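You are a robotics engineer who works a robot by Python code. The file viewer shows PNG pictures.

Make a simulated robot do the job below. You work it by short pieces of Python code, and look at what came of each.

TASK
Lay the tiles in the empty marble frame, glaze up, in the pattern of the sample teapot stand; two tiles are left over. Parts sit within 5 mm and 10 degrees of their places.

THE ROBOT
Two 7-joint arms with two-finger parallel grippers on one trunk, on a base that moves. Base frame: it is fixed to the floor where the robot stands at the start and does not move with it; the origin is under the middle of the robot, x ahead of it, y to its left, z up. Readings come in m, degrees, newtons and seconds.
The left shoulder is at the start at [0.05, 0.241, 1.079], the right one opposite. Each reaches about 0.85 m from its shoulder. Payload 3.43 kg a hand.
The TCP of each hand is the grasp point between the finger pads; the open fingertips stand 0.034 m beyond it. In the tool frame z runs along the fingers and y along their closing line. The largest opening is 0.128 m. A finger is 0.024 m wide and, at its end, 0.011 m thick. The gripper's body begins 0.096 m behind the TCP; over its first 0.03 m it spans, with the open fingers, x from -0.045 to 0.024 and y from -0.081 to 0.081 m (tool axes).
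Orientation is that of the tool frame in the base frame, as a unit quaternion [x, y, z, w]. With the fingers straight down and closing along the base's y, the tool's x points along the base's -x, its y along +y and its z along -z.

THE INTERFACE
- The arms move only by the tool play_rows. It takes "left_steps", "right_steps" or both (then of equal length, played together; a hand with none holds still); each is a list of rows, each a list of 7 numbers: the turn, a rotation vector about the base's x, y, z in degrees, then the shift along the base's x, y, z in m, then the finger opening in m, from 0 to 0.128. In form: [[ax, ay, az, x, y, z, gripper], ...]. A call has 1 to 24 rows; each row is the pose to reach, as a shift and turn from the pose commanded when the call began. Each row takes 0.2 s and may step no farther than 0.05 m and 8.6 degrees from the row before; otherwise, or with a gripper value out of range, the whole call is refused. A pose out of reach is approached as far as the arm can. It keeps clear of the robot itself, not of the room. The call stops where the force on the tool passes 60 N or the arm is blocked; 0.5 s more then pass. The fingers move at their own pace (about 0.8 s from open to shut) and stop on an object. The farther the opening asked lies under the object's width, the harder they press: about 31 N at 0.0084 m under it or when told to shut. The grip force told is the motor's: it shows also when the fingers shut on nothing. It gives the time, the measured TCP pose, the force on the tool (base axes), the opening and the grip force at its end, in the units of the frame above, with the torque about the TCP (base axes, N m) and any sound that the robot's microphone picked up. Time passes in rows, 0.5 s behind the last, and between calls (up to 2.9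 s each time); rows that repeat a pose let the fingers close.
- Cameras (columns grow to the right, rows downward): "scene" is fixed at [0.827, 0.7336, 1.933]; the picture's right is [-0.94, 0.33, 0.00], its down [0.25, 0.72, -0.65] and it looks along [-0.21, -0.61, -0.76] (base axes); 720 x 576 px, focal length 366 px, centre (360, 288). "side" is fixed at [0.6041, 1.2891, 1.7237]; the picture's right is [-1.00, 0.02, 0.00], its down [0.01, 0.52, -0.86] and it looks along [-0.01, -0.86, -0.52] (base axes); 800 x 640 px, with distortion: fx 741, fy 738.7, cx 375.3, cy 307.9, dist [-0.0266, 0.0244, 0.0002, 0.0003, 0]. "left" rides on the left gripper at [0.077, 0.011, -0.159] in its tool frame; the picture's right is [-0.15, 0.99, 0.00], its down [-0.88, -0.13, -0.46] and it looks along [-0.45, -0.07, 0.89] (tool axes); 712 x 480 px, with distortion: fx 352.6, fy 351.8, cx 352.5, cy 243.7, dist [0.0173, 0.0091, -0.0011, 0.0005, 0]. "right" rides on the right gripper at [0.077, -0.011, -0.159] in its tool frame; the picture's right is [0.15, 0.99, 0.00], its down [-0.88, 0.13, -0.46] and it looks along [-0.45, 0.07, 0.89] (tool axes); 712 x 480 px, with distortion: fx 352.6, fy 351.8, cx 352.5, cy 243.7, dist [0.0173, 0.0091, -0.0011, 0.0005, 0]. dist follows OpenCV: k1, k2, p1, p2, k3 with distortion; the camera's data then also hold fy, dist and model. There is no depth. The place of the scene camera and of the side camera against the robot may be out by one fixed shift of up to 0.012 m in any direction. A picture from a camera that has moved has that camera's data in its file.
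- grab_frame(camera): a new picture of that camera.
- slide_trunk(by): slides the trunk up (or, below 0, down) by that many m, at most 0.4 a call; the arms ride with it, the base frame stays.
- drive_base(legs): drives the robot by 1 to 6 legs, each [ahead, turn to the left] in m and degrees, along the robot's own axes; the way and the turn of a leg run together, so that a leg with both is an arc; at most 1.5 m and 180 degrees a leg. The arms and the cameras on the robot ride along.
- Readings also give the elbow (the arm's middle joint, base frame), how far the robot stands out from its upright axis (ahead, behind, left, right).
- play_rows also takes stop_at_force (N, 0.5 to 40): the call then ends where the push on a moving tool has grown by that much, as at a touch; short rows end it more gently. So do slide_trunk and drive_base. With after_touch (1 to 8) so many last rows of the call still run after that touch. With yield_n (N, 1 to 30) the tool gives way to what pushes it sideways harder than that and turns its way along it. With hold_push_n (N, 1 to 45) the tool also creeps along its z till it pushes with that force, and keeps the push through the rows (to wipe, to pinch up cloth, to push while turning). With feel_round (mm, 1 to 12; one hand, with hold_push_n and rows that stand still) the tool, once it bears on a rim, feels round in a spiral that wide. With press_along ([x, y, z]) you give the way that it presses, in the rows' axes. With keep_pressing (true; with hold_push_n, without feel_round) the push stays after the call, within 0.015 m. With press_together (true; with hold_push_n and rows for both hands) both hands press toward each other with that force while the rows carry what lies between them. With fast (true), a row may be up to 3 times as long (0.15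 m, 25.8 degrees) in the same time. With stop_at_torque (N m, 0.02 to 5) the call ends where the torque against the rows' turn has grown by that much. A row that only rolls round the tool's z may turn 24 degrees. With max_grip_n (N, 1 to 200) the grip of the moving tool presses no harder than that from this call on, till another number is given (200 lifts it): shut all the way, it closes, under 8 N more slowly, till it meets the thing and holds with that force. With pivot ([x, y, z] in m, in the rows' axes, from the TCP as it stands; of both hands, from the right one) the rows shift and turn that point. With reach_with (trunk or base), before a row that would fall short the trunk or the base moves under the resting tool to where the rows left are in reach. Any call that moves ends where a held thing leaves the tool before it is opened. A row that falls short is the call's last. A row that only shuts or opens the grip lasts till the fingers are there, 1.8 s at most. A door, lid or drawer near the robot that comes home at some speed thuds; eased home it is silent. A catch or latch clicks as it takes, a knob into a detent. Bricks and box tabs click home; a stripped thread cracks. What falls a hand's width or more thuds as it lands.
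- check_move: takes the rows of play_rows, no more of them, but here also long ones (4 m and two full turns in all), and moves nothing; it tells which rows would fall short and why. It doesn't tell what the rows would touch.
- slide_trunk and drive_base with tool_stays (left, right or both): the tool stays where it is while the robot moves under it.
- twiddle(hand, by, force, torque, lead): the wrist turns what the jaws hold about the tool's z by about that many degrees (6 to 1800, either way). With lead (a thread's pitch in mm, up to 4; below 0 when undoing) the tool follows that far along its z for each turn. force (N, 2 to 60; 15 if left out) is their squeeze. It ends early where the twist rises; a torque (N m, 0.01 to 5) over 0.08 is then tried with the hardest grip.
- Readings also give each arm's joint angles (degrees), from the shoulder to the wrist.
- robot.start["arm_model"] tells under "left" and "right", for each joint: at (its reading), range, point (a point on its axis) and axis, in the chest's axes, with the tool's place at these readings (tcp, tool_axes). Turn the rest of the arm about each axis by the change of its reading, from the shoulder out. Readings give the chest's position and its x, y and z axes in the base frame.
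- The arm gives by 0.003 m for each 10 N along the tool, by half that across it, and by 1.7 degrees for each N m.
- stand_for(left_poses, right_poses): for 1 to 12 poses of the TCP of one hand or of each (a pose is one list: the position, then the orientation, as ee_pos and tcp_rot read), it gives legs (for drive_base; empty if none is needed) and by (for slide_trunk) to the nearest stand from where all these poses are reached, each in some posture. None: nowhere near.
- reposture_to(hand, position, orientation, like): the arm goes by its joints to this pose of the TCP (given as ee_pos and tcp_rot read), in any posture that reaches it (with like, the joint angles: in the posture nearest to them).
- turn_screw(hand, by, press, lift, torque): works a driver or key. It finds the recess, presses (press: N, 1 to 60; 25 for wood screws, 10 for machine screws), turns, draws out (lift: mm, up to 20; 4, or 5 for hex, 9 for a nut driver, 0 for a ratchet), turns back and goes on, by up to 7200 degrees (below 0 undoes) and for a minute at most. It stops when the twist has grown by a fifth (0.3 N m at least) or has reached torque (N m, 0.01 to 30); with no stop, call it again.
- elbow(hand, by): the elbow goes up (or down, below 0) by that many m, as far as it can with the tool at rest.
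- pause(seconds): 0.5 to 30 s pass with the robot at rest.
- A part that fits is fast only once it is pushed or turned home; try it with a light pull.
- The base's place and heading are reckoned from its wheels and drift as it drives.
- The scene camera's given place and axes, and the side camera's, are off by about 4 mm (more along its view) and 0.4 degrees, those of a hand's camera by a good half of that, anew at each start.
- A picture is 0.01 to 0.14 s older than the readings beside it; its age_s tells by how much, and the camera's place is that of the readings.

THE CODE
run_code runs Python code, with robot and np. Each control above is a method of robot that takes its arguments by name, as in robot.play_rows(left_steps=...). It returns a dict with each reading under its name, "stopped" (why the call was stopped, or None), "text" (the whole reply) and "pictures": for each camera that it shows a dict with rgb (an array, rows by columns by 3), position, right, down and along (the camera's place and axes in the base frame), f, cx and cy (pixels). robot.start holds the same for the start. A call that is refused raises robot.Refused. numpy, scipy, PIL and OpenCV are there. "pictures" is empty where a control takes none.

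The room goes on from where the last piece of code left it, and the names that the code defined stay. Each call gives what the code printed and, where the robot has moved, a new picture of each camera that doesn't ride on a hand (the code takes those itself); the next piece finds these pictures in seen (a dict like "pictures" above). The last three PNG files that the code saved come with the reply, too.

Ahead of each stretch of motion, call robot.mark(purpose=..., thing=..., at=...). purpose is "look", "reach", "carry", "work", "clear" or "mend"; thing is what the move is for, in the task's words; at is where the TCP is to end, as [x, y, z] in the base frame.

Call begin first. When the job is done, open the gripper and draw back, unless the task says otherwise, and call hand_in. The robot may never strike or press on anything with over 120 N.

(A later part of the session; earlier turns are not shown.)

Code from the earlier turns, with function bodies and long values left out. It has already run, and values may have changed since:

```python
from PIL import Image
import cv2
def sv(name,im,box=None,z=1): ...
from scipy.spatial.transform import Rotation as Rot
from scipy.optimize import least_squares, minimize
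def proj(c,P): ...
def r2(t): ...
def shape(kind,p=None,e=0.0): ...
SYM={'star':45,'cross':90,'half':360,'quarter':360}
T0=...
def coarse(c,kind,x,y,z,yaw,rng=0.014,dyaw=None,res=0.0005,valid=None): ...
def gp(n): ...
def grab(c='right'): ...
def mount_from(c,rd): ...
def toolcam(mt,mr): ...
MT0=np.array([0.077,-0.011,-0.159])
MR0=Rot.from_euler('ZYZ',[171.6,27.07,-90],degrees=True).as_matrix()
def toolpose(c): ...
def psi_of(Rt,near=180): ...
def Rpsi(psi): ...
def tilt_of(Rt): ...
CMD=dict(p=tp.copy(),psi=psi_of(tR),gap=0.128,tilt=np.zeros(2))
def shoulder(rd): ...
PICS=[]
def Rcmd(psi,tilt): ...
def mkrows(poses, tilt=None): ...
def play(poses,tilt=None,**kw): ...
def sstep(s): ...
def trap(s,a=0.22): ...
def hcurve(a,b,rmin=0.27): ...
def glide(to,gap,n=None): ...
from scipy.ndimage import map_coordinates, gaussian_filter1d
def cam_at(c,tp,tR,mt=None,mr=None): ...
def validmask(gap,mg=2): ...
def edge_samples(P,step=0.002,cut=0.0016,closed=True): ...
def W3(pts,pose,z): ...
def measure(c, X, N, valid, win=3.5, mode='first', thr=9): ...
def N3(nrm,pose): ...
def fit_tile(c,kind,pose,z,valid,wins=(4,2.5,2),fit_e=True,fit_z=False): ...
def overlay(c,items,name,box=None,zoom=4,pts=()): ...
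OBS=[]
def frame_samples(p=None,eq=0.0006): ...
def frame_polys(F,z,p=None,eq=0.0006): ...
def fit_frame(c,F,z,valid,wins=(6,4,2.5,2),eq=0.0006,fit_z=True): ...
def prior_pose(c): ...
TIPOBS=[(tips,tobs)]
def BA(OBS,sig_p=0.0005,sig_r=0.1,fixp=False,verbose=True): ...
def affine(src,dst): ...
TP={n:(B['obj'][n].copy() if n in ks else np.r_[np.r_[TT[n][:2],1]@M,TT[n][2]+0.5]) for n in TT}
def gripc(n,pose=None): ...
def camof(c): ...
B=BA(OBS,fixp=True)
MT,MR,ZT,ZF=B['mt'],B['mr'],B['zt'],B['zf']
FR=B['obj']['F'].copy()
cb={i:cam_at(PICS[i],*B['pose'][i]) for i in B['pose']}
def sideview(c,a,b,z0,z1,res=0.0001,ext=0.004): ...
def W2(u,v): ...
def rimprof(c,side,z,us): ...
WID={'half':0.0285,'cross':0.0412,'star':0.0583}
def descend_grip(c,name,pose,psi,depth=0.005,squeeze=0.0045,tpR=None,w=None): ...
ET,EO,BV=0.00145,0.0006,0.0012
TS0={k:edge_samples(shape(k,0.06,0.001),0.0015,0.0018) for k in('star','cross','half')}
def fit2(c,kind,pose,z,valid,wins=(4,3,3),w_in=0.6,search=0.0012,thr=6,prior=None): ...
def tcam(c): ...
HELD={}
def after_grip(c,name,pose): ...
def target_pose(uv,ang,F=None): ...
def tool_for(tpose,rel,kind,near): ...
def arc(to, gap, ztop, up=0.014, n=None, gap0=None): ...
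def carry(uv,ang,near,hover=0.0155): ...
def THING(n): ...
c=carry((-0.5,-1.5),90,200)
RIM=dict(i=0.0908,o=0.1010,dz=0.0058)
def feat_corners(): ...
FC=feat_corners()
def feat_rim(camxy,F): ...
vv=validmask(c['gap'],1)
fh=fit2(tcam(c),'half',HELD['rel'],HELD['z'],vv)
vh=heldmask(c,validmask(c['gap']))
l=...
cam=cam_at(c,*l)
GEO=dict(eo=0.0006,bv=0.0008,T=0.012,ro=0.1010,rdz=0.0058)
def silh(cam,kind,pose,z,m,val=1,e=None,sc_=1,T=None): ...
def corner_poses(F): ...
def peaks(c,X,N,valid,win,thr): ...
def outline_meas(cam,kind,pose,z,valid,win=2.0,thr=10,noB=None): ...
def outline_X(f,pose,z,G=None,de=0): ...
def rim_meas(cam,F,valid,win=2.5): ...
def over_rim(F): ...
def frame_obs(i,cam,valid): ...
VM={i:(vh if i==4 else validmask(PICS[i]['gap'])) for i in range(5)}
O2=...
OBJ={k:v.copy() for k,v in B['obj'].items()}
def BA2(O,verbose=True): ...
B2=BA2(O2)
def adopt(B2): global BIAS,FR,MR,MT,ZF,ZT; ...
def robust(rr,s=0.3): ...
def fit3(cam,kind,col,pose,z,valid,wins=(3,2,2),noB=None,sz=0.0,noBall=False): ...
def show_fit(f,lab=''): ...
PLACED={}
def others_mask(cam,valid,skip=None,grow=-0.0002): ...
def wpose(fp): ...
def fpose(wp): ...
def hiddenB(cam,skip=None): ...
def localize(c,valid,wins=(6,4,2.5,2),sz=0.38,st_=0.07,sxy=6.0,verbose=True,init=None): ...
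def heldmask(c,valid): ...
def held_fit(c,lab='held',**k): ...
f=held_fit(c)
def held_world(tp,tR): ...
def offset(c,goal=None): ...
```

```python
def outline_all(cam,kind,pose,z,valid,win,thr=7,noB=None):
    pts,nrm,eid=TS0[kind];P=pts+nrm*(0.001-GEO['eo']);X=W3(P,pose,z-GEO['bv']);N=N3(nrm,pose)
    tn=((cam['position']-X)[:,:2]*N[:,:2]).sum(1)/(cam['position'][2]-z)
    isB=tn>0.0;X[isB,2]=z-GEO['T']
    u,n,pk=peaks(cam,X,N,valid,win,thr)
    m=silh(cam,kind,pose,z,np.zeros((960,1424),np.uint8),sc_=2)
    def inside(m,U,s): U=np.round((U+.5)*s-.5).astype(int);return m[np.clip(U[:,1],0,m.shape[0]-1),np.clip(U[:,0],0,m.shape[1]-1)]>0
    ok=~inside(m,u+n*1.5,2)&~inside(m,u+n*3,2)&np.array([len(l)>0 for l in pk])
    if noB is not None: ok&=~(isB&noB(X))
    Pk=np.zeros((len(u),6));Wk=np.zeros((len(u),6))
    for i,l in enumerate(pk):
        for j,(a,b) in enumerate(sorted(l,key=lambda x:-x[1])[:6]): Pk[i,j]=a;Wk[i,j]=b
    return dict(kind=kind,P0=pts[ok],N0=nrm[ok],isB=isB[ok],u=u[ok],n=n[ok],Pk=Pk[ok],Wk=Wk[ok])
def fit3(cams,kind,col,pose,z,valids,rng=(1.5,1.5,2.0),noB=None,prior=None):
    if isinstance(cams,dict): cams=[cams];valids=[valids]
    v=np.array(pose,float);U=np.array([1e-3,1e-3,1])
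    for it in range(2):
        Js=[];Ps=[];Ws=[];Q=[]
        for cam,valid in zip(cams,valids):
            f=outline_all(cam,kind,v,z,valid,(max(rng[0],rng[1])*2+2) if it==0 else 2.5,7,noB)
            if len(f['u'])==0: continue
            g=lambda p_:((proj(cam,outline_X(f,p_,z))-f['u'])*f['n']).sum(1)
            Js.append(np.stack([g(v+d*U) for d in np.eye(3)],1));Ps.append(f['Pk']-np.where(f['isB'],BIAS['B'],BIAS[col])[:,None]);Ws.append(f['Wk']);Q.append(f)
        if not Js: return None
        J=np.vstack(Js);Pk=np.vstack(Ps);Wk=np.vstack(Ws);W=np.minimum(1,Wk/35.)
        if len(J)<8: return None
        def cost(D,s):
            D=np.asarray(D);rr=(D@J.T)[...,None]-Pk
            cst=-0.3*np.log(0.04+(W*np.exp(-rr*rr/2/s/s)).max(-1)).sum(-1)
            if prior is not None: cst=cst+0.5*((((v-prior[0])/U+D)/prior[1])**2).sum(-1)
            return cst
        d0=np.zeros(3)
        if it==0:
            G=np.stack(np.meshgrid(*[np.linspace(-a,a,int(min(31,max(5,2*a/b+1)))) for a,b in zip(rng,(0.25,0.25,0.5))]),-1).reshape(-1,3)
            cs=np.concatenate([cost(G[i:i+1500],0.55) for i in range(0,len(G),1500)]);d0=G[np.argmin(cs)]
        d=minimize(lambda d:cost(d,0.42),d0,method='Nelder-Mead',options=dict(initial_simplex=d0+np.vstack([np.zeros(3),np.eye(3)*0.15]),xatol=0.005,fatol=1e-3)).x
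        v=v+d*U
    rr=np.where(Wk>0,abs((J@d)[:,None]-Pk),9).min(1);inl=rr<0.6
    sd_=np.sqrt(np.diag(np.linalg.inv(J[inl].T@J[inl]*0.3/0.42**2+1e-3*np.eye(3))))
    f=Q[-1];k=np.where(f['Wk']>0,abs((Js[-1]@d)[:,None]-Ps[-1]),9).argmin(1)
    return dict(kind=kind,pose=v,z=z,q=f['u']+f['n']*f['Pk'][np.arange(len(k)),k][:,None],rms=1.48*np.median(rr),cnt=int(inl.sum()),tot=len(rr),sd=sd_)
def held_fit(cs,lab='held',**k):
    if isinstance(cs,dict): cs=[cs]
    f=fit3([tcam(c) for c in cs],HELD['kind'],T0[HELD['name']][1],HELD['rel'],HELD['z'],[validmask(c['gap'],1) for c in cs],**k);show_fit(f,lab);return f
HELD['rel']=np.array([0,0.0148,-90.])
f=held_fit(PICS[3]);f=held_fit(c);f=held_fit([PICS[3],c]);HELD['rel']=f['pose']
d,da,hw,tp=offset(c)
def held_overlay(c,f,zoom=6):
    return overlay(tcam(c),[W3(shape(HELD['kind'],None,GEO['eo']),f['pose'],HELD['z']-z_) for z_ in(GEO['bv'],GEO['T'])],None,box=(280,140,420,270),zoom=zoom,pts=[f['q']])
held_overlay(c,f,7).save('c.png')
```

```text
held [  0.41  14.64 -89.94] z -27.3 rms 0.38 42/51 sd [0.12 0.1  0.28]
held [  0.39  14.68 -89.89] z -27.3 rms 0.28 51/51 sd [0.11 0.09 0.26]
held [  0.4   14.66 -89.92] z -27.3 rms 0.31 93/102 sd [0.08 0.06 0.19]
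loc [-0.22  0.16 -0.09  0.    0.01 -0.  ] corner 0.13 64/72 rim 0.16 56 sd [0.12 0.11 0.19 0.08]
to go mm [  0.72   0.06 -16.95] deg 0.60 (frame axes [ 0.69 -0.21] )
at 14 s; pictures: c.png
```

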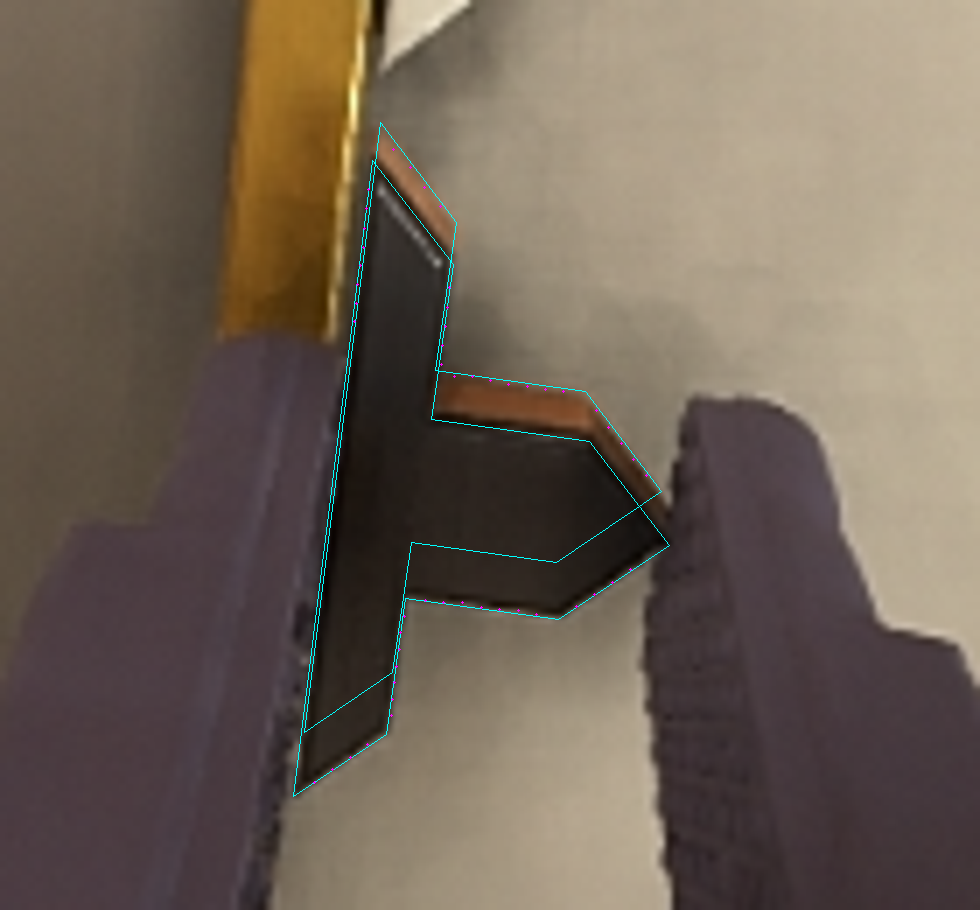

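```python
def tcp_shift(d,da,hw,tp):
    return d[:2]+(hw[:2]-tp[:2])-r2(da)@(hw[:2]-tp[:2])
def lower(d,da,hw,tp,stop_above,guard=4.0,slow_at=None):
    s=tcp_shift(d,da,hw,tp);p0=CMD['p'].copy();ps=CMD['psi']+da;h=-d[2];g=CMD['gap']
    hs=[max(h-0.001,0.0142),0.0138]
    if slow_at: hs+=[0.0128,0.0118,0.0108,0.0093,0.0073]
    else: hs+=[0.011,0.008,0.0055,0.003]
    hs=[x for x in hs if x>stop_above+0.0004]+[stop_above]
    return play([(*(p0[:2]+s),p0[2]-(h-x),ps,g) for x in hs],stop_at_force=guard)
c=lower(d,da,hw,tp,0.0012)
f=held_fit(c);d,da,hw,tp=offset(c)
held_overlay(c,f,7).save('c.png')
```

```text
#5 t=16.6 stop=stopped in row 7 (right hand): the force on the tool changed by as much as was asked; the commanded pose now lies on the row's line, as far along as the tool got err_mm=[0.2 0.1 2.5] dpsi=-0.13 tilt=[0.03 0.21] F=[0.1, -0.6, 0.8] gap=0.0277 grip=11.9
   right joints allow a turn about the tool's z of: [300.0, -40.0] | stopped in row 7 (right hand): the force on the tool changed by as much as was asked; the commanded pose now lies on the row's line, as far along as the tool got
held [  0.19  15.08 -88.74] z -27.3 rms 0.44 47/51 sd [0.12 0.09 0.27]
loc [ 0.63  0.65  0.1  -0.    0.02 -0.12] corner 0.13 59/64 rim 0.18 52 sd [0.11 0.11 0.2  0.09]
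to go mm [-1.88 -0.15 -3.14] deg 0.06 (frame axes [-1.8   0.55] )
at 17 s; pictures: scene, side, c.png
```

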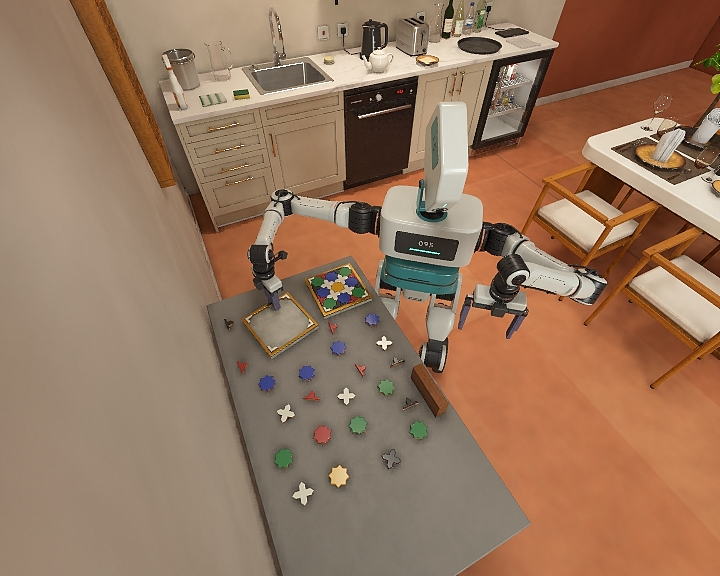

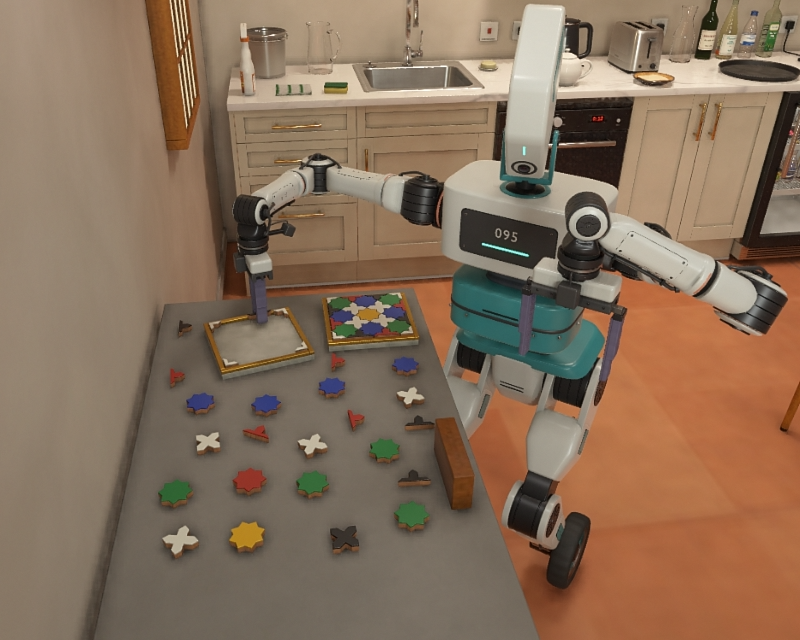

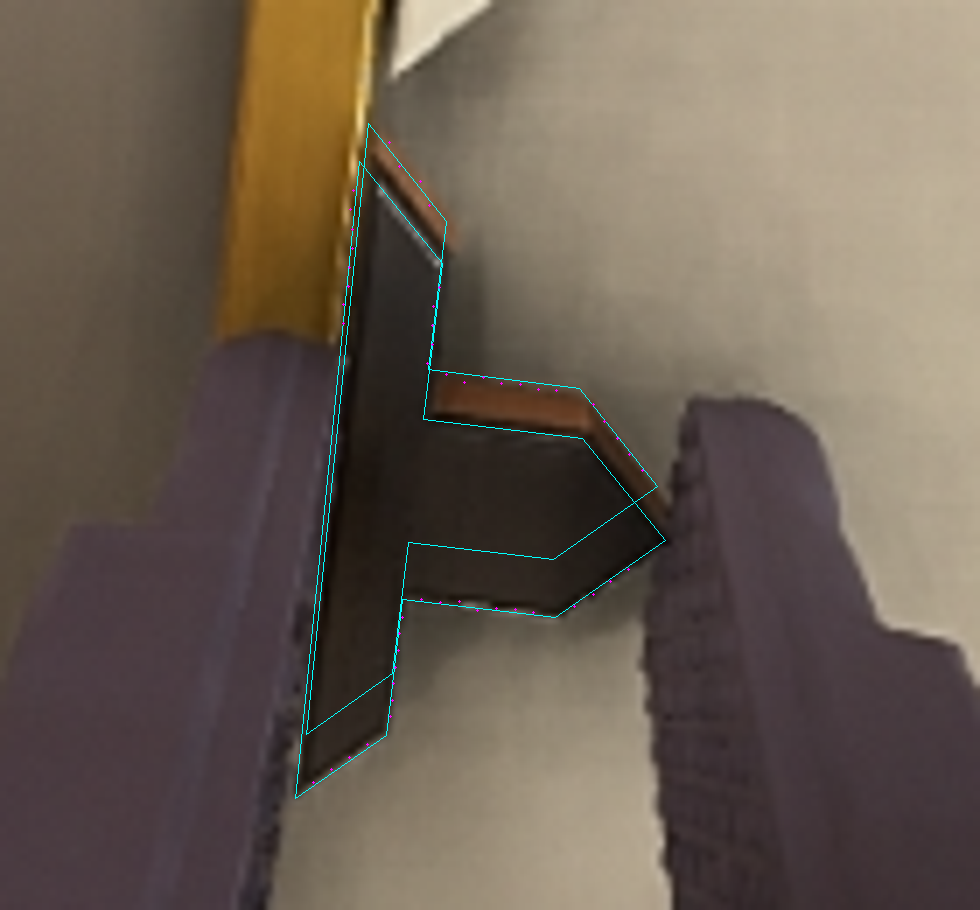

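```python
def regrab(c):
    n=grab();n.update(gap=c['gap'],rd=c['rd'],cmd=c['cmd']);return n
c2=regrab(c);print(c2['position']-c['position'],c['age_s'],c2['age_s'])
d,da,hw,tp=offset(c2)
for i in range(1,6):
    k=PICS[i];lp=k['loc'][0] if i>3 else B2['pose'][i][0]
    print(i,'loc-cmd',np.round((lp-k['cmd']['p'])*1e3,2),'ee-cmd',np.round((np.array(k['rd']['right_ee_pos'])-k['cmd']['p'])*1e3,1),'cam-cmd',np.round((toolpose(k)[0]-k['cmd']['p'])*1e3,1),k['rd']['right_joint angles'],k['rd']['chest position'],k['rd']['right_ft_torque'])
sv('a.png',np.hstack([PICS[4]['rgb'][60:270,290:420],c['rgb'][60:270,290:420],c2['rgb'][60:270,290:420]]),None,4)
sv('b.png',seen['side']['rgb'],(200,280,330,380),8)
```

```text
[0. 0. 0.] 0.037 0.037
loc [ 0.63  0.64  0.1  -0.    0.02 -0.13] corner 0.12 59/63 rim 0.17 52 sd [0.11 0.11 0.2  0.09]
to go mm [-1.88 -0.14 -3.14] deg 0.07 (frame axes [-1.8   0.56] )
1 loc-cmd [-0.27  0.77  1.25] ee-cmd [-1.   0.2  1.4] cam-cmd [0.9 1.7 1.5] [110.3, 87.5, -87.6, 114.1, -79.4, 110.2, -113.8] [0.2541, -0.1453, 1.0783] [-0.02, -0.04, -0.02]
2 loc-cmd [-1.38  1.39 -0.48] ee-cmd [-2.   0.6 -0.2] cam-cmd [-0.8  1.7 -1.2] [106.7, 107.2, -98.5, 99.6, -93.5, 98.0, -127.7] [0.2544, -0.1456, 1.0787] [0.0, 0.04, -0.05]
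3 loc-cmd [-0.62  1.29 -0.31] ee-cmd [-0.8  1.8  0.1] cam-cmd [-0.7  1.4 -0.6] [104.9, 107.6, -101.0, 99.5, -93.9, 93.6, -128.5] [0.2544, -0.1455, 1.0787] [-0.02, 0.02, 0.06]
4 loc-cmd [-0.88  1.11  0.45] ee-cmd [-1.5  1.3  0.7] cam-cmd [0.2 0.6 0.4] [104.8, 99.7, -97.8, 110.8, -89.8, 97.0, -131.7] [0.2544, -0.1455, 1.0787] [-0.02, 0.03, 0.0]
5 loc-cmd [0.96 1.26 2.39] ee-cmd [0.5 1.1 2.1] cam-cmd [0.2 0.1 2.5] [103.2, 99.7, -99.0, 110.5, -90.6, 94.4, -132.7] [0.2544, -0.1455, 1.0786] [0.0, -0.01, 0.05]
at 17 s; pictures: a.png, b.png
```

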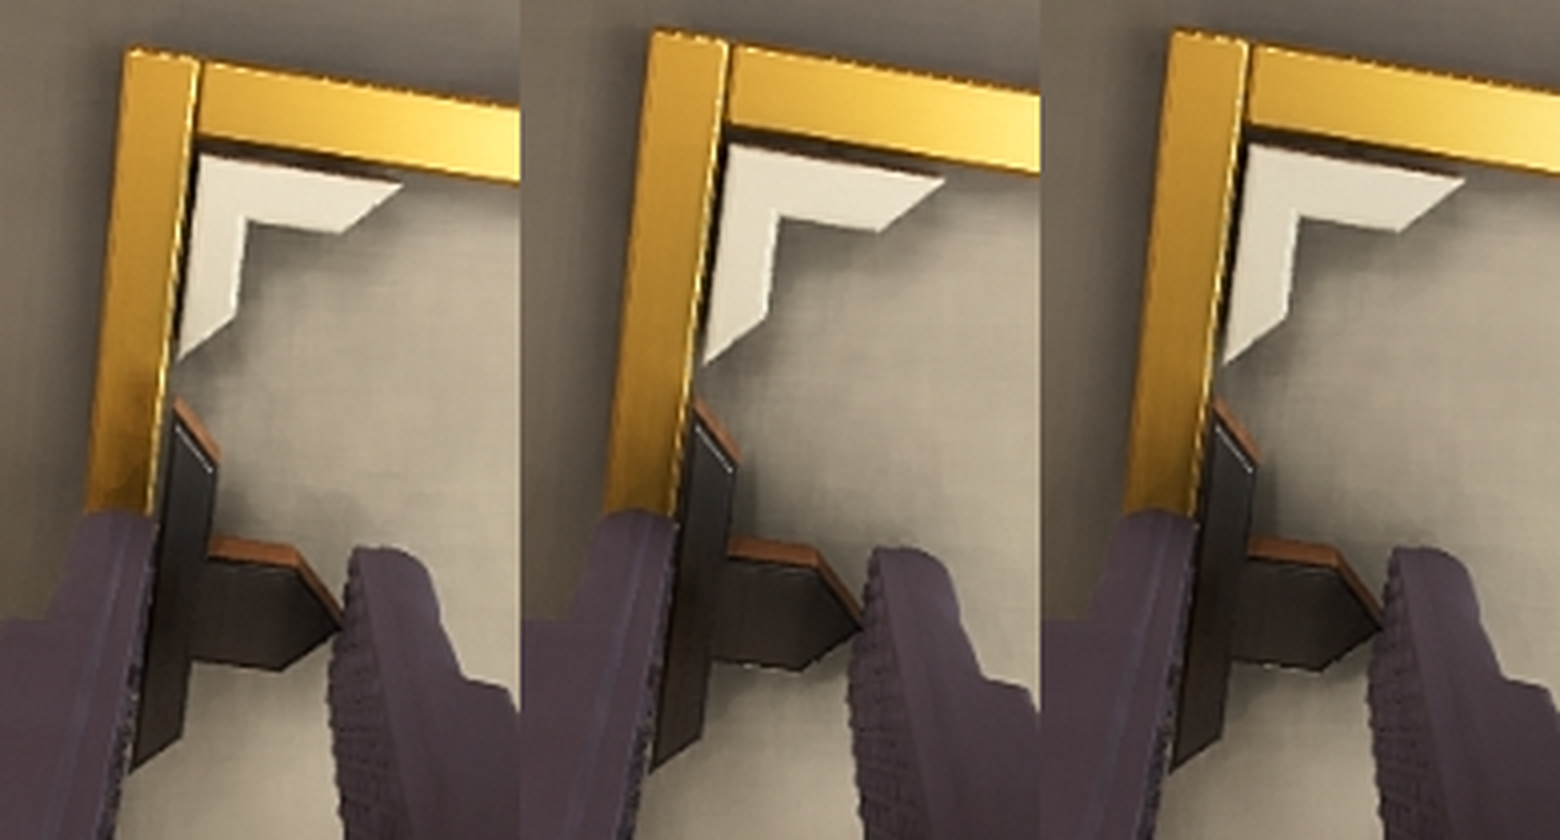

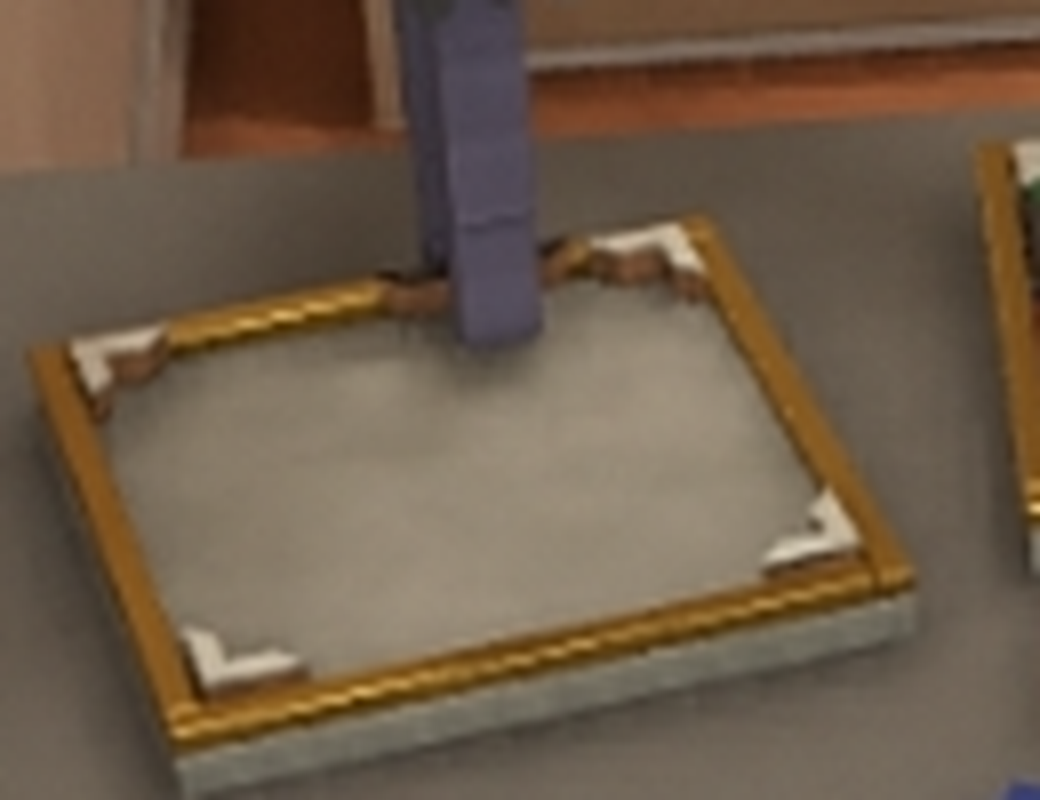

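```python
ERR=np.array([-0.9,1.2,0.0])*1e-3
CMD['p']=c2['loc'][0]-ERR
def nudge(d,da,hw,tp,dz=0,n=2,gap=None,**kw):
    s=tcp_shift(d,da,hw,tp);p0=CMD['p'].copy()
    return play([(*(p0[:2]+s),p0[2]+dz,CMD['psi']+da,CMD['gap'] if gap is None else gap)]*n,**kw)
c=nudge(d,da,hw,tp,n=1)
d,da,hw,tp=offset(c);print(np.round((tp-CMD['p'])*1e3,2))
```

```text
#6 t=17.0 stop=None err_mm=[-0.7  1.7 -0.7] dpsi=-0.19 tilt=[0.12 0.17] F=[-0.2, -0.2, 0.0] gap=0.0277 grip=12.3
   right joints allow a turn about the tool's z of: [300.0, -40.0]
loc [ 0.25 -0.59  0.36  0.02  0.05 -0.07] corner 0.10 61/62 rim 0.16 51 sd [0.11 0.1  0.2  0.08]
to go mm [ 0.44  0.13 -3.1 ] deg 0.00 (frame axes [ 0.46 -0.05] )
[-1.36  1.07 -0.04]
at 17 s; pictures: scene, side
```

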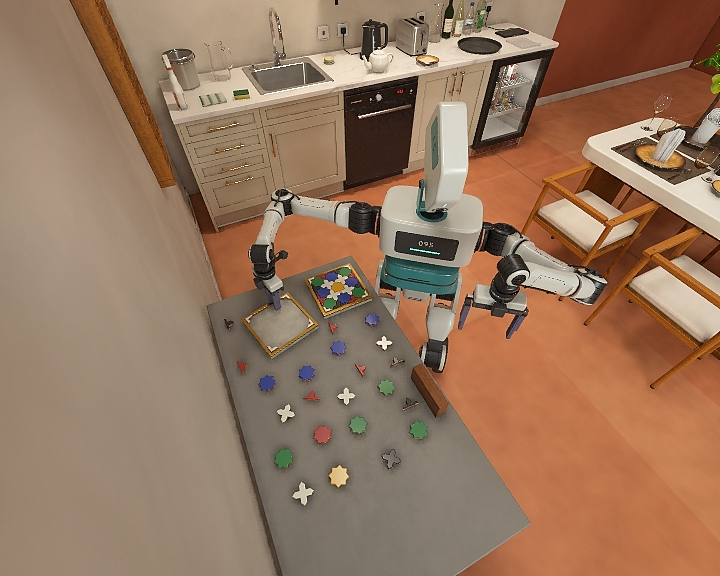

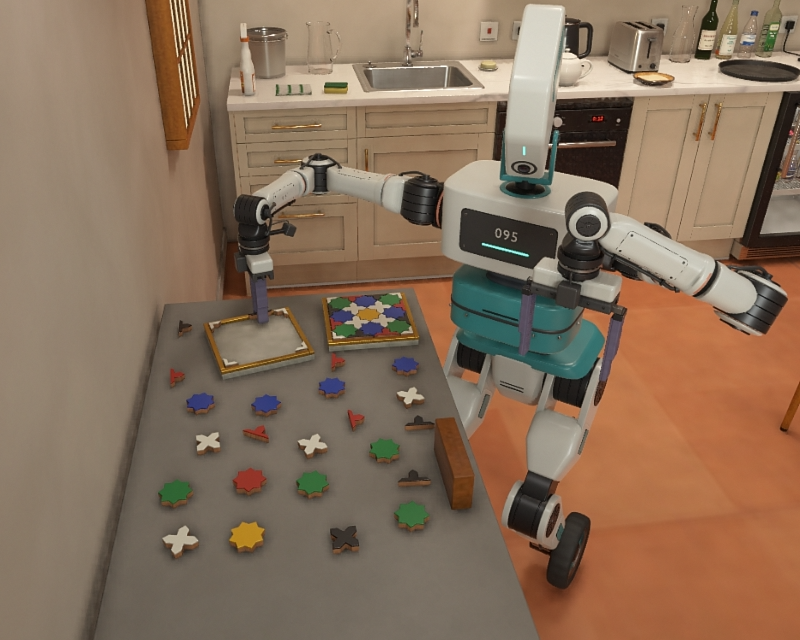

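```python
c=nudge(d*0.8,da,hw,tp,dz=-0.0012,n=2)
d,da,hw,tp=offset(c);print(np.round((tp-CMD['p'])*1e3,2),c['rd']['right_ft_torque'])
```

```text
#7 t=17.5 stop=None err_mm=[-1.2  1.6  0.5] dpsi=-0.21 tilt=[0.13 0.09] F=[0.7, -0.2, 2.9] gap=0.0277 grip=12.3
   right joints allow a turn about the tool's z of: [300.0, -40.0]
loc [ 0.33 -0.62  0.33  0.02  0.04 -0.12] corner 0.11 57/61 rim 0.20 51 sd [0.11 0.11 0.2  0.09]
to go mm [ 0.42  0.17 -3.  ] deg 0.07 (frame axes [0.45 0.  ] )
[-1.67  0.97  1.05] [-0.05, 0.01, 0.04]
at 18 s; pictures: scene, side
```

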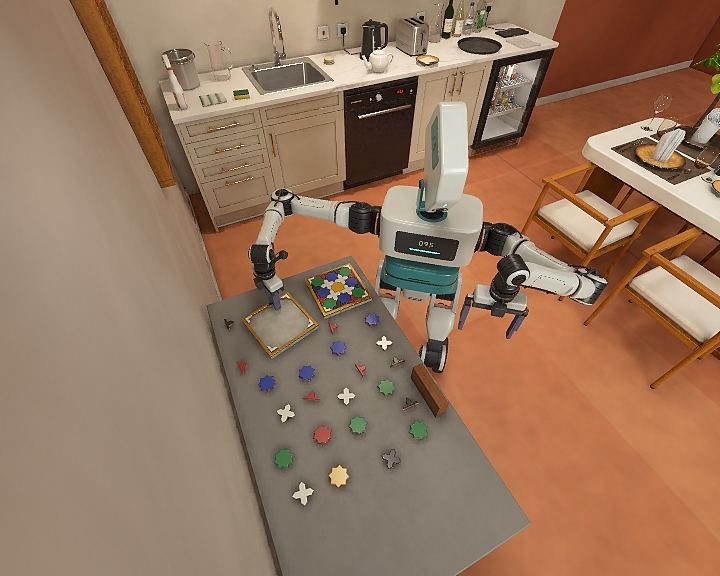

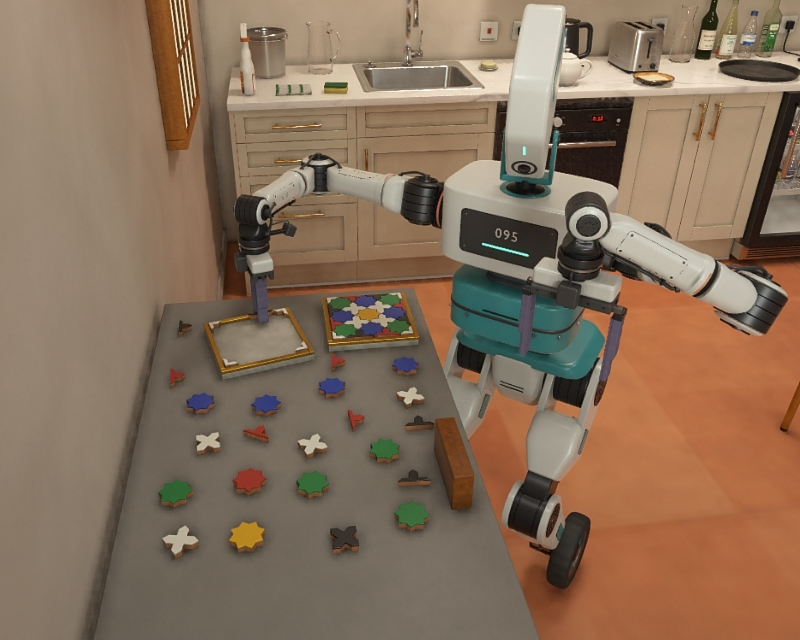

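```python
def release(dz0=0.0,shift=(0,0),da=0,up=0.02,extra=0.006):
    p0=CMD['p']+[*shift,dz0];ps=CMD['psi']+da;g=HELD['gap']+extra;rows=[]
    robot.mark(purpose='clear',thing=THING(HELD['name']),at=[float(p0[0]),float(p0[1]),float(p0[2]+up)])
    if dz0 or np.any(shift) or da: rows.append((*p0,ps,CMD['gap']))
    rows+=[(*p0,ps,g),(*p0[:2],p0[2]+0.003,ps,g),(*p0[:2],p0[2]+0.011,ps,g+0.002),(*p0[:2],p0[2]+up,ps,g+0.006)]
    n=HELD['name'];PLACED[n]=dict(kind=HELD['kind'],uv=HELD['uv'],ang=HELD['ang'],pose=np.r_[np.array(HELD['uv'])*0.06,HELD['ang']],hist=[]);HELD.clear()
    return play(rows)
def survey(c,names=None,update=True,rng=(1.5,1.5,2.5),mincnt=25,relocate=True):
    v=heldmask(c,validmask(c['gap']));cam=cam_at(c,*(localize(c,v) if relocate else c['loc']));out={}
    for n in names or PLACED:
        D=PLACED[n];f=fit3(cam,D['kind'],T0[n][1],wpose(D['pose']),ZF,v,rng,hiddenB(cam,n))
        if f is None or f['cnt']<mincnt: continue
        fp=fpose(f['pose']);dev=(fp-np.r_[np.array(D['uv'])*0.06,D['ang']])*[1e3,1e3,1]
        print('  ',n,'dev',np.round(dev,2),'%d/%d sd'%(f['cnt'],f['tot']),np.round(f['sd'],2));out[n]=f
        if update and f['sd'][:2].max()<0.3 and f['cnt']>0.7*f['tot']: D['hist'].append(fp);D['pose']=fp
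    return cam,out
def show_placed(c,cam,name='a.png',zoom=3,box=None):
    it=[W3(shape(D['kind'],None,GEO['eo']),wpose(D['pose']),ZF-GEO['bv']) for D in PLACED.values()]
    return overlay(cam,it,name,box=box,zoom=zoom)
c=release(dz0=0.0012)
cam,o=survey(c);show_placed(c,cam,box=(280,60,440,270),zoom=5)
```

```text
#8 t=19.4 stop=None err_mm=[-0.8  1.4 -0.7] dpsi=-0.29 tilt=[0.03 0.17] F=[0.1, 0.2, -0.1] gap=0.0397 grip=0.1
   right joints allow a turn about the tool's z of: [300.0, -40.0]
loc [-0.53  0.02  0.39  0.04  0.05  0.02] corner 0.20 68/75 rim 0.30 60 sd [0.13 0.11 0.19 0.07]
   Kd dev [ 0.31 -1.17  1.  ] 69/77 sd [0.13 0.08 0.25]
at 19 s; pictures: scene, side, a.png
```

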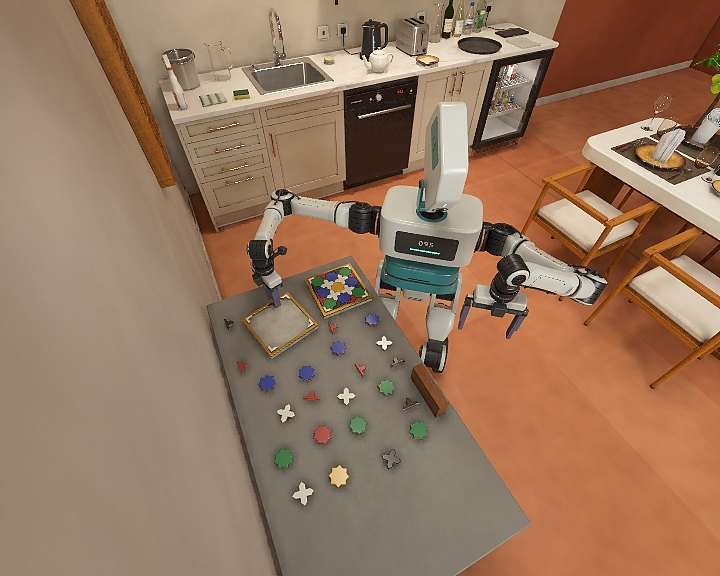

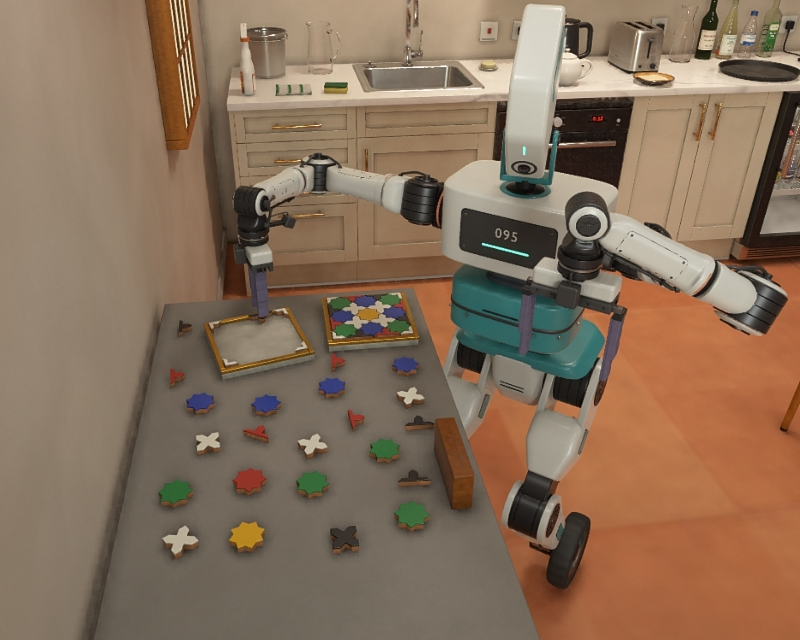

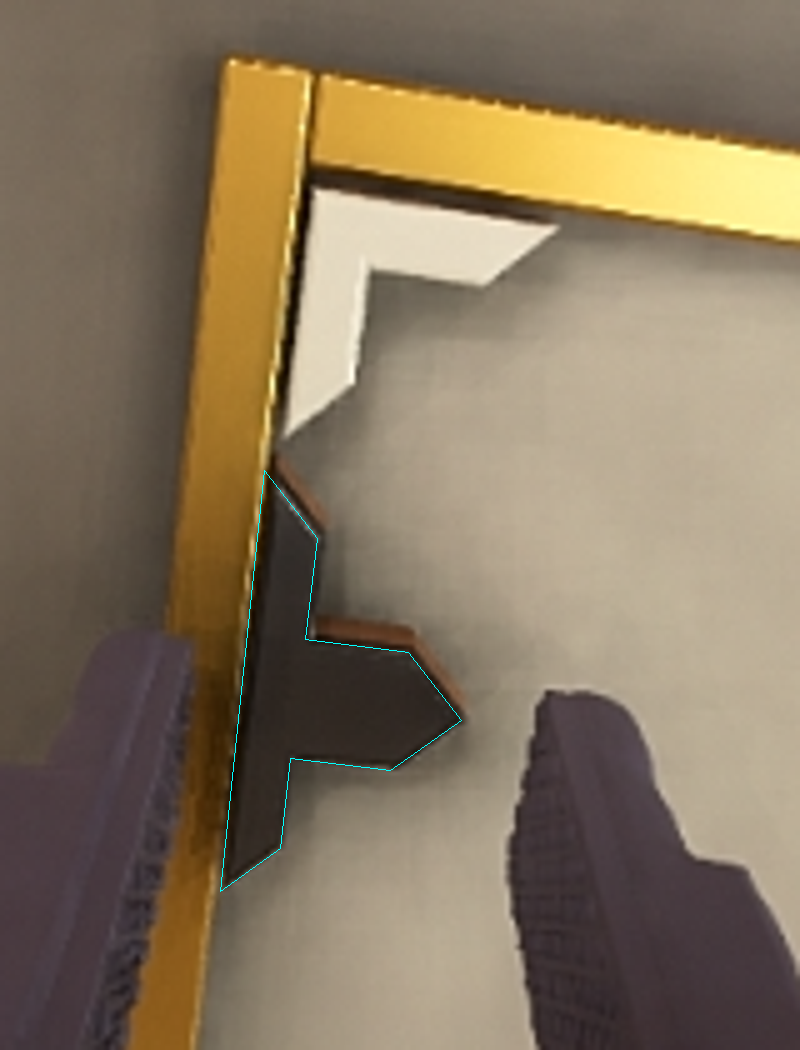

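```python
ZREL=0.0305
def checked(poses):
    t=robot.check_move(right_steps=mkrows(poses))['text']
    if 'every row is in reach' not in t: raise RuntimeError(t)
    return poses
def travel(to,gap,ztop):
    a=np.array([*CMD['p'],CMD['psi']]);f=hcurve(a,to);g0=CMD['gap'];d=np.linalg.norm(np.array(to[:2])-a[:2])
    m=min(24,max(5,int(np.ceil(max(d/0.044,abs(to[3]-a[3])/8.4)/0.8))));out=[]
    for i in range(1,m+1):
        s=float(trap(i/m,0.2));rem=max((1-s)*d,(1-s)*abs(to[3]-a[3])*0.0008);gone=max(s*d,i*0.008)
        z=min(to[2]+(ztop-to[2])*float(sstep(min(1,rem/0.06))**0.7),a[2]+(ztop-a[2])*float(sstep(min(1,gone/0.04)))if a[2]<ztop else 9)
        out.append((*f(s),z,a[3]+(to[3]-a[3])*s,g0+(gap-g0)*min(1,1.6*i/m)))
    return out
GOFF={'half':90,'cross':45,'star':0}
def pick_psi(name,pose,near,goff=None):
    k=T0[name][0];s={'half':180,'cross':90,'star':45}[k];ps=pose[2]+(GOFF[k] if goff is None else goff)
    return ps+s*np.round((near-ps)/s)
def see_tile(c,name,rng=0.006):
    k,col=T0[name][:2];cam=camof(c);v=validmask(c['gap'])
    b=coarse(cam,k,TP[name][0],TP[name][1],ZT-0.001,TP[name][2],rng,6,valid=v)
    f=fit3(cam,k,col,b[1:],ZT,v,(2,2,3));print(name,'moved',np.round((f['pose']-TP[name])*[1e3,1e3,1],1),end=' ');show_fit(f);TP[name]=f['pose'];c['tile']=f
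    overlay(cam,[W3(shape(k,None,GEO['eo']),f['pose'],ZT-z_) for z_ in(GEO['bv'],GEO['T'])],'p.png',box=(260,120,450,280),zoom=3)
    return f
def reach(name,near,goff=None,margin=0.016,hov=0.021):
    k=T0[name][0];g=gripc(name);ps=pick_psi(name,TP[name],near,goff)
    poses=checked(travel((*(g-ERR[:2]),ZT+ZREL+hov,ps),WID[k]+margin,0.893))
    robot.mark(purpose='reach',thing=THING(name),at=[float(g[0]),float(g[1]),float(ZT+ZREL)])
    c=play(poses);return c,see_tile(c,name)
def grip(c,name,goff=None,w=None,zrel=None,squeeze=0.0045):
    pose=TP[name];psi=pick_psi(name,pose,CMD['psi'],goff)
    tp,tR=prior_pose(c);k=T0[name][0];w=w or WID[k];tip=tp+tR@[0,0,0.03]
    d=np.r_[gripc(name,pose)-tip[:2],ZT+(zrel or ZREL)-tp[2]];dps=psi-psi_of(tR,CMD['psi'])
    print('pick correction mm',np.round(d*1e3,1),'deg %.2f'%dps)
    assert np.linalg.norm(d[:2])<0.012 and abs(dps)<9
    p0=CMD['p'].copy();s0=CMD['psi'];g0=CMD['gap'];rows=[]
    for sx,sz,gg in((0.75,0.3,g0),(1,0.7,g0),(1,0.95,(g0+w+0.008)/2),(1,1,w+0.004),(1,1,w-squeeze)):
        rows.append((*(p0+d*[sx,sx,sz]),s0+dps*sx,gg))
    c1=play(rows);tp1,tR1=prior_pose(c1);ps=psi_of(tR1,CMD['psi'])
    z1=(tp1[2]+tp[2]+d[2])/2
    HELD.clear();HELD.update(name=name,kind=k,rel=np.r_[r2(-ps)@(pose[:2]-tp1[:2]),pose[2]-ps],z=ZT-z1,gap=c1['gap'],pics=[c1])
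    f=held_fit(c1,'in hand',rng=(2,2.5,3));HELD['rel']=f['pose'];held_overlay(c1,f,4).save('h.png')
    return c1
c,f=reach('Ka',184)
```

```text
#9 t=23.5 stop=None err_mm=[-2.7  1.   0.3] dpsi=-0.08 tilt=[0.17 0.09] F=[-0.3, 0.9, 0.0] gap=0.0437 grip=0.1
   right joints allow a turn about the tool's z of: [250.0, -90.0]
Ka moved [ 1.5  0.4 -0.4]  [527.25 371.47 -85.88] z 811.7 rms 0.21 71/73 sd [0.13 0.07 0.24]
at 24 s; pictures: scene, side, p.png
```

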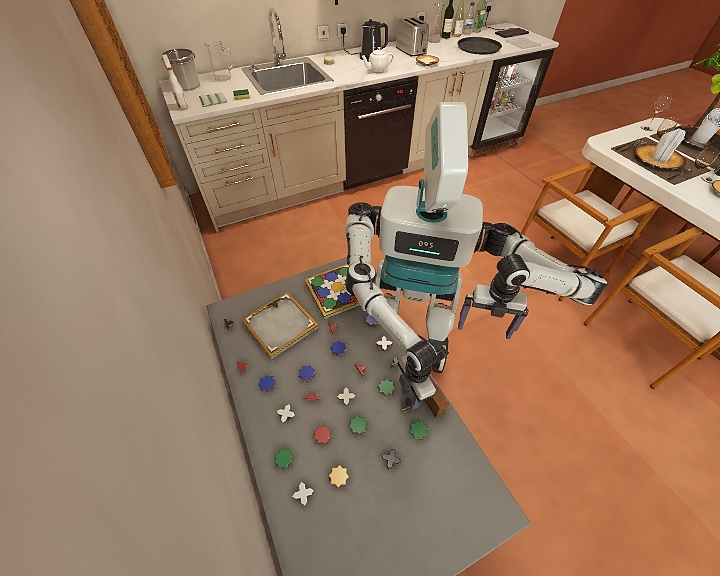

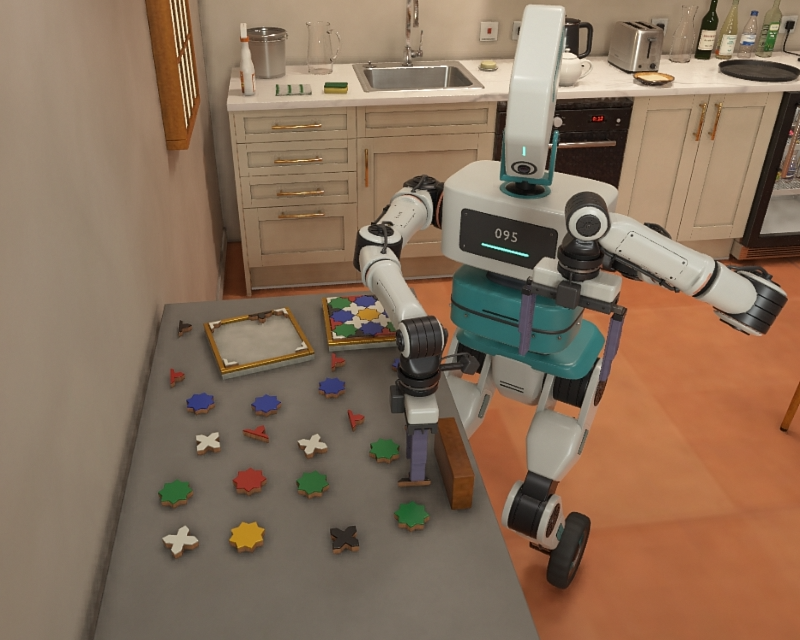

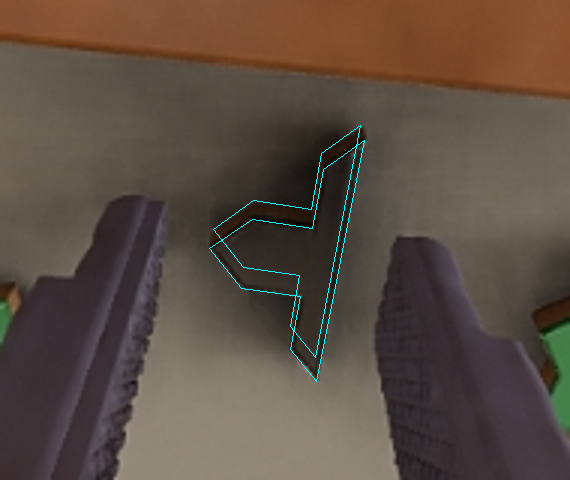

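```python
def carry(uv,ang,near,hover=0.0155):
    T=target_pose(uv,ang);xy,psi=tool_for(T,HELD['rel'],HELD['kind'],near);HELD.update(uv=uv,ang=ang)
    zf=ZF-HELD['z'];to=(*(xy-ERR[:2]),zf+hover-ERR[2],psi);poses=checked(arc(to,CMD['gap'],zf+0.034))
    robot.mark(purpose='carry',thing=THING(HELD['name']),at=[float(xy[0]),float(xy[1]),float(zf)])
    c=play(poses);return c
def at_hover(c):
    f=held_fit(c,'at hover',rng=(1,1,1.5));HELD['pics'].append(c)
    slip=abs(f['pose']-HELD['rel'])*[1e3,1e3,1]
    if slip[:2].max()<0.45 and slip[2]<1.0: f=held_fit(HELD['pics'],'both',rng=(0.6,0.6,1.0))
    HELD['rel']=f['pose'];held_overlay(c,f,4).save('h.png');return f
c=grip(c,'Ka');assert abs(c['gap']-0.0277)<0.002
c=carry((0.5,1.5),-90,200);at_hover(c);d,da,hw,tp=offset(c);print(np.round((tp-CMD['p'])*1e3,2))
```

```text
pick correction mm [  3.9   1.  -21.9] deg -0.32
#10 t=25.1 stop=None err_mm=[-2.3 -0.5 -0.8] dpsi=0.02 tilt=[0.18 0.  ] F=[-0.4, -0.1, 0.9] gap=0.0274 grip=12.1
   right joints allow a turn about the tool's z of: [250.0, -90.0]
in hand [   0.88  -14.78 -269.85] z -30.2 rms 0.27 42/44 sd [0.14 0.09 0.25]
#11 t=28.7 stop=None err_mm=[-2.5  0.9 -1. ] dpsi=-0.19 tilt=[-0.05  0.19] F=[0.6, 0.3, -0.6] gap=0.0274 grip=12.6
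   right joints allow a turn about the tool's z of: [290.0, -50.0]
at hover [   1.47  -15.28 -269.03] z -30.2 rms 0.39 46/54 sd [0.12 0.1  0.28]
loc [ 0.34 -0.16  0.32 -0.02  0.02  0.05] corner 0.16 99/102 rim 0.26 93 sd [0.16 0.11 0.18 0.04]
to go mm [  2.16  -0.03 -14.96] deg -0.66 (frame axes [ 2.   -0.82] )
[-2.32  0.87 -0.58]
at 29 s; pictures: scene, side, h.png
```

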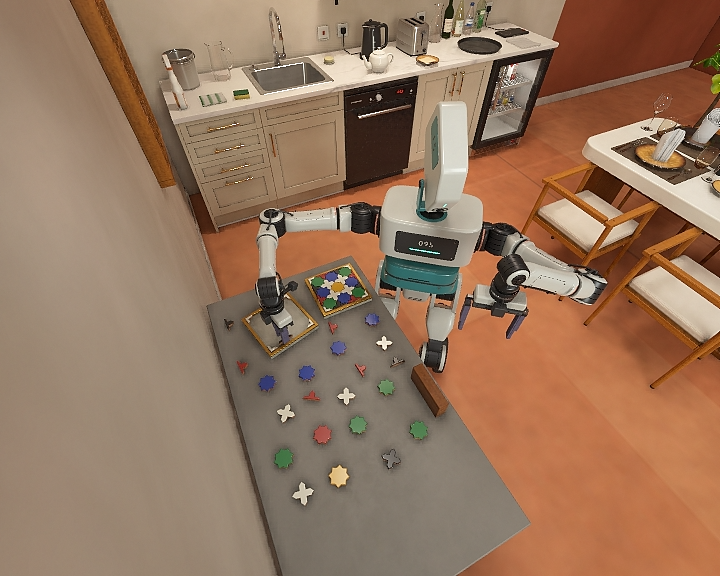

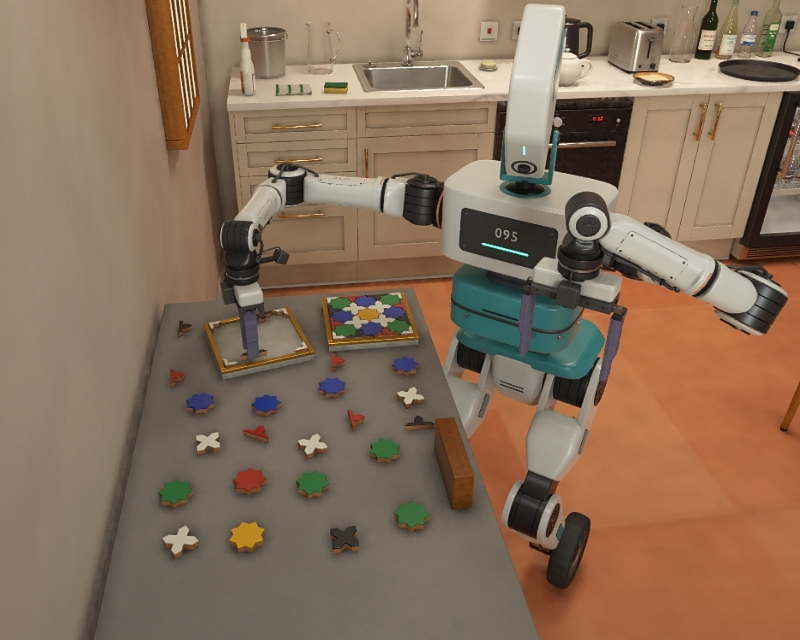

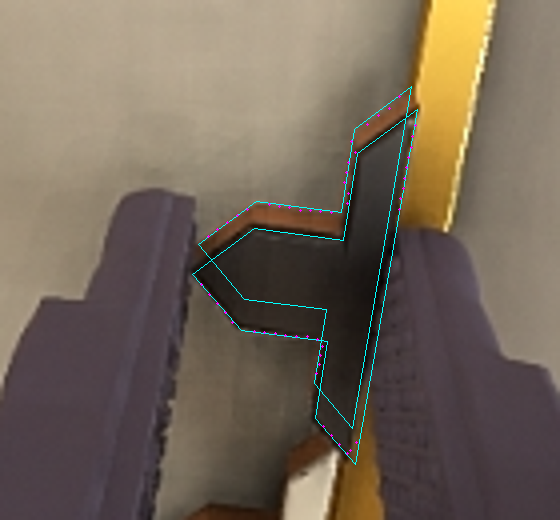

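```python
rel0=np.array([0.00088,-0.01478,-269.85])
def pair(cs,rel,box=(315,150,400,262),zoom=8,name='a.png'):
    ims=[np.array(overlay(tcam(k),[W3(shape(HELD['kind'],None,GEO['eo']),rel,HELD['z']-z_) for z_ in(GEO['bv'],GEO['T'])],None,box=box,zoom=zoom)) for k in cs]
    Image.fromarray(np.hstack(ims)).save(name)
pair(HELD['pics'],rel0)
sv('b.png',np.hstack([(k['rgb'][150:262,315:400]/255.)**0.6*255 for k in HELD['pics']]).astype(np.uint8),None,8)
```

```text
at 29 s; pictures: a.png, b.png
```

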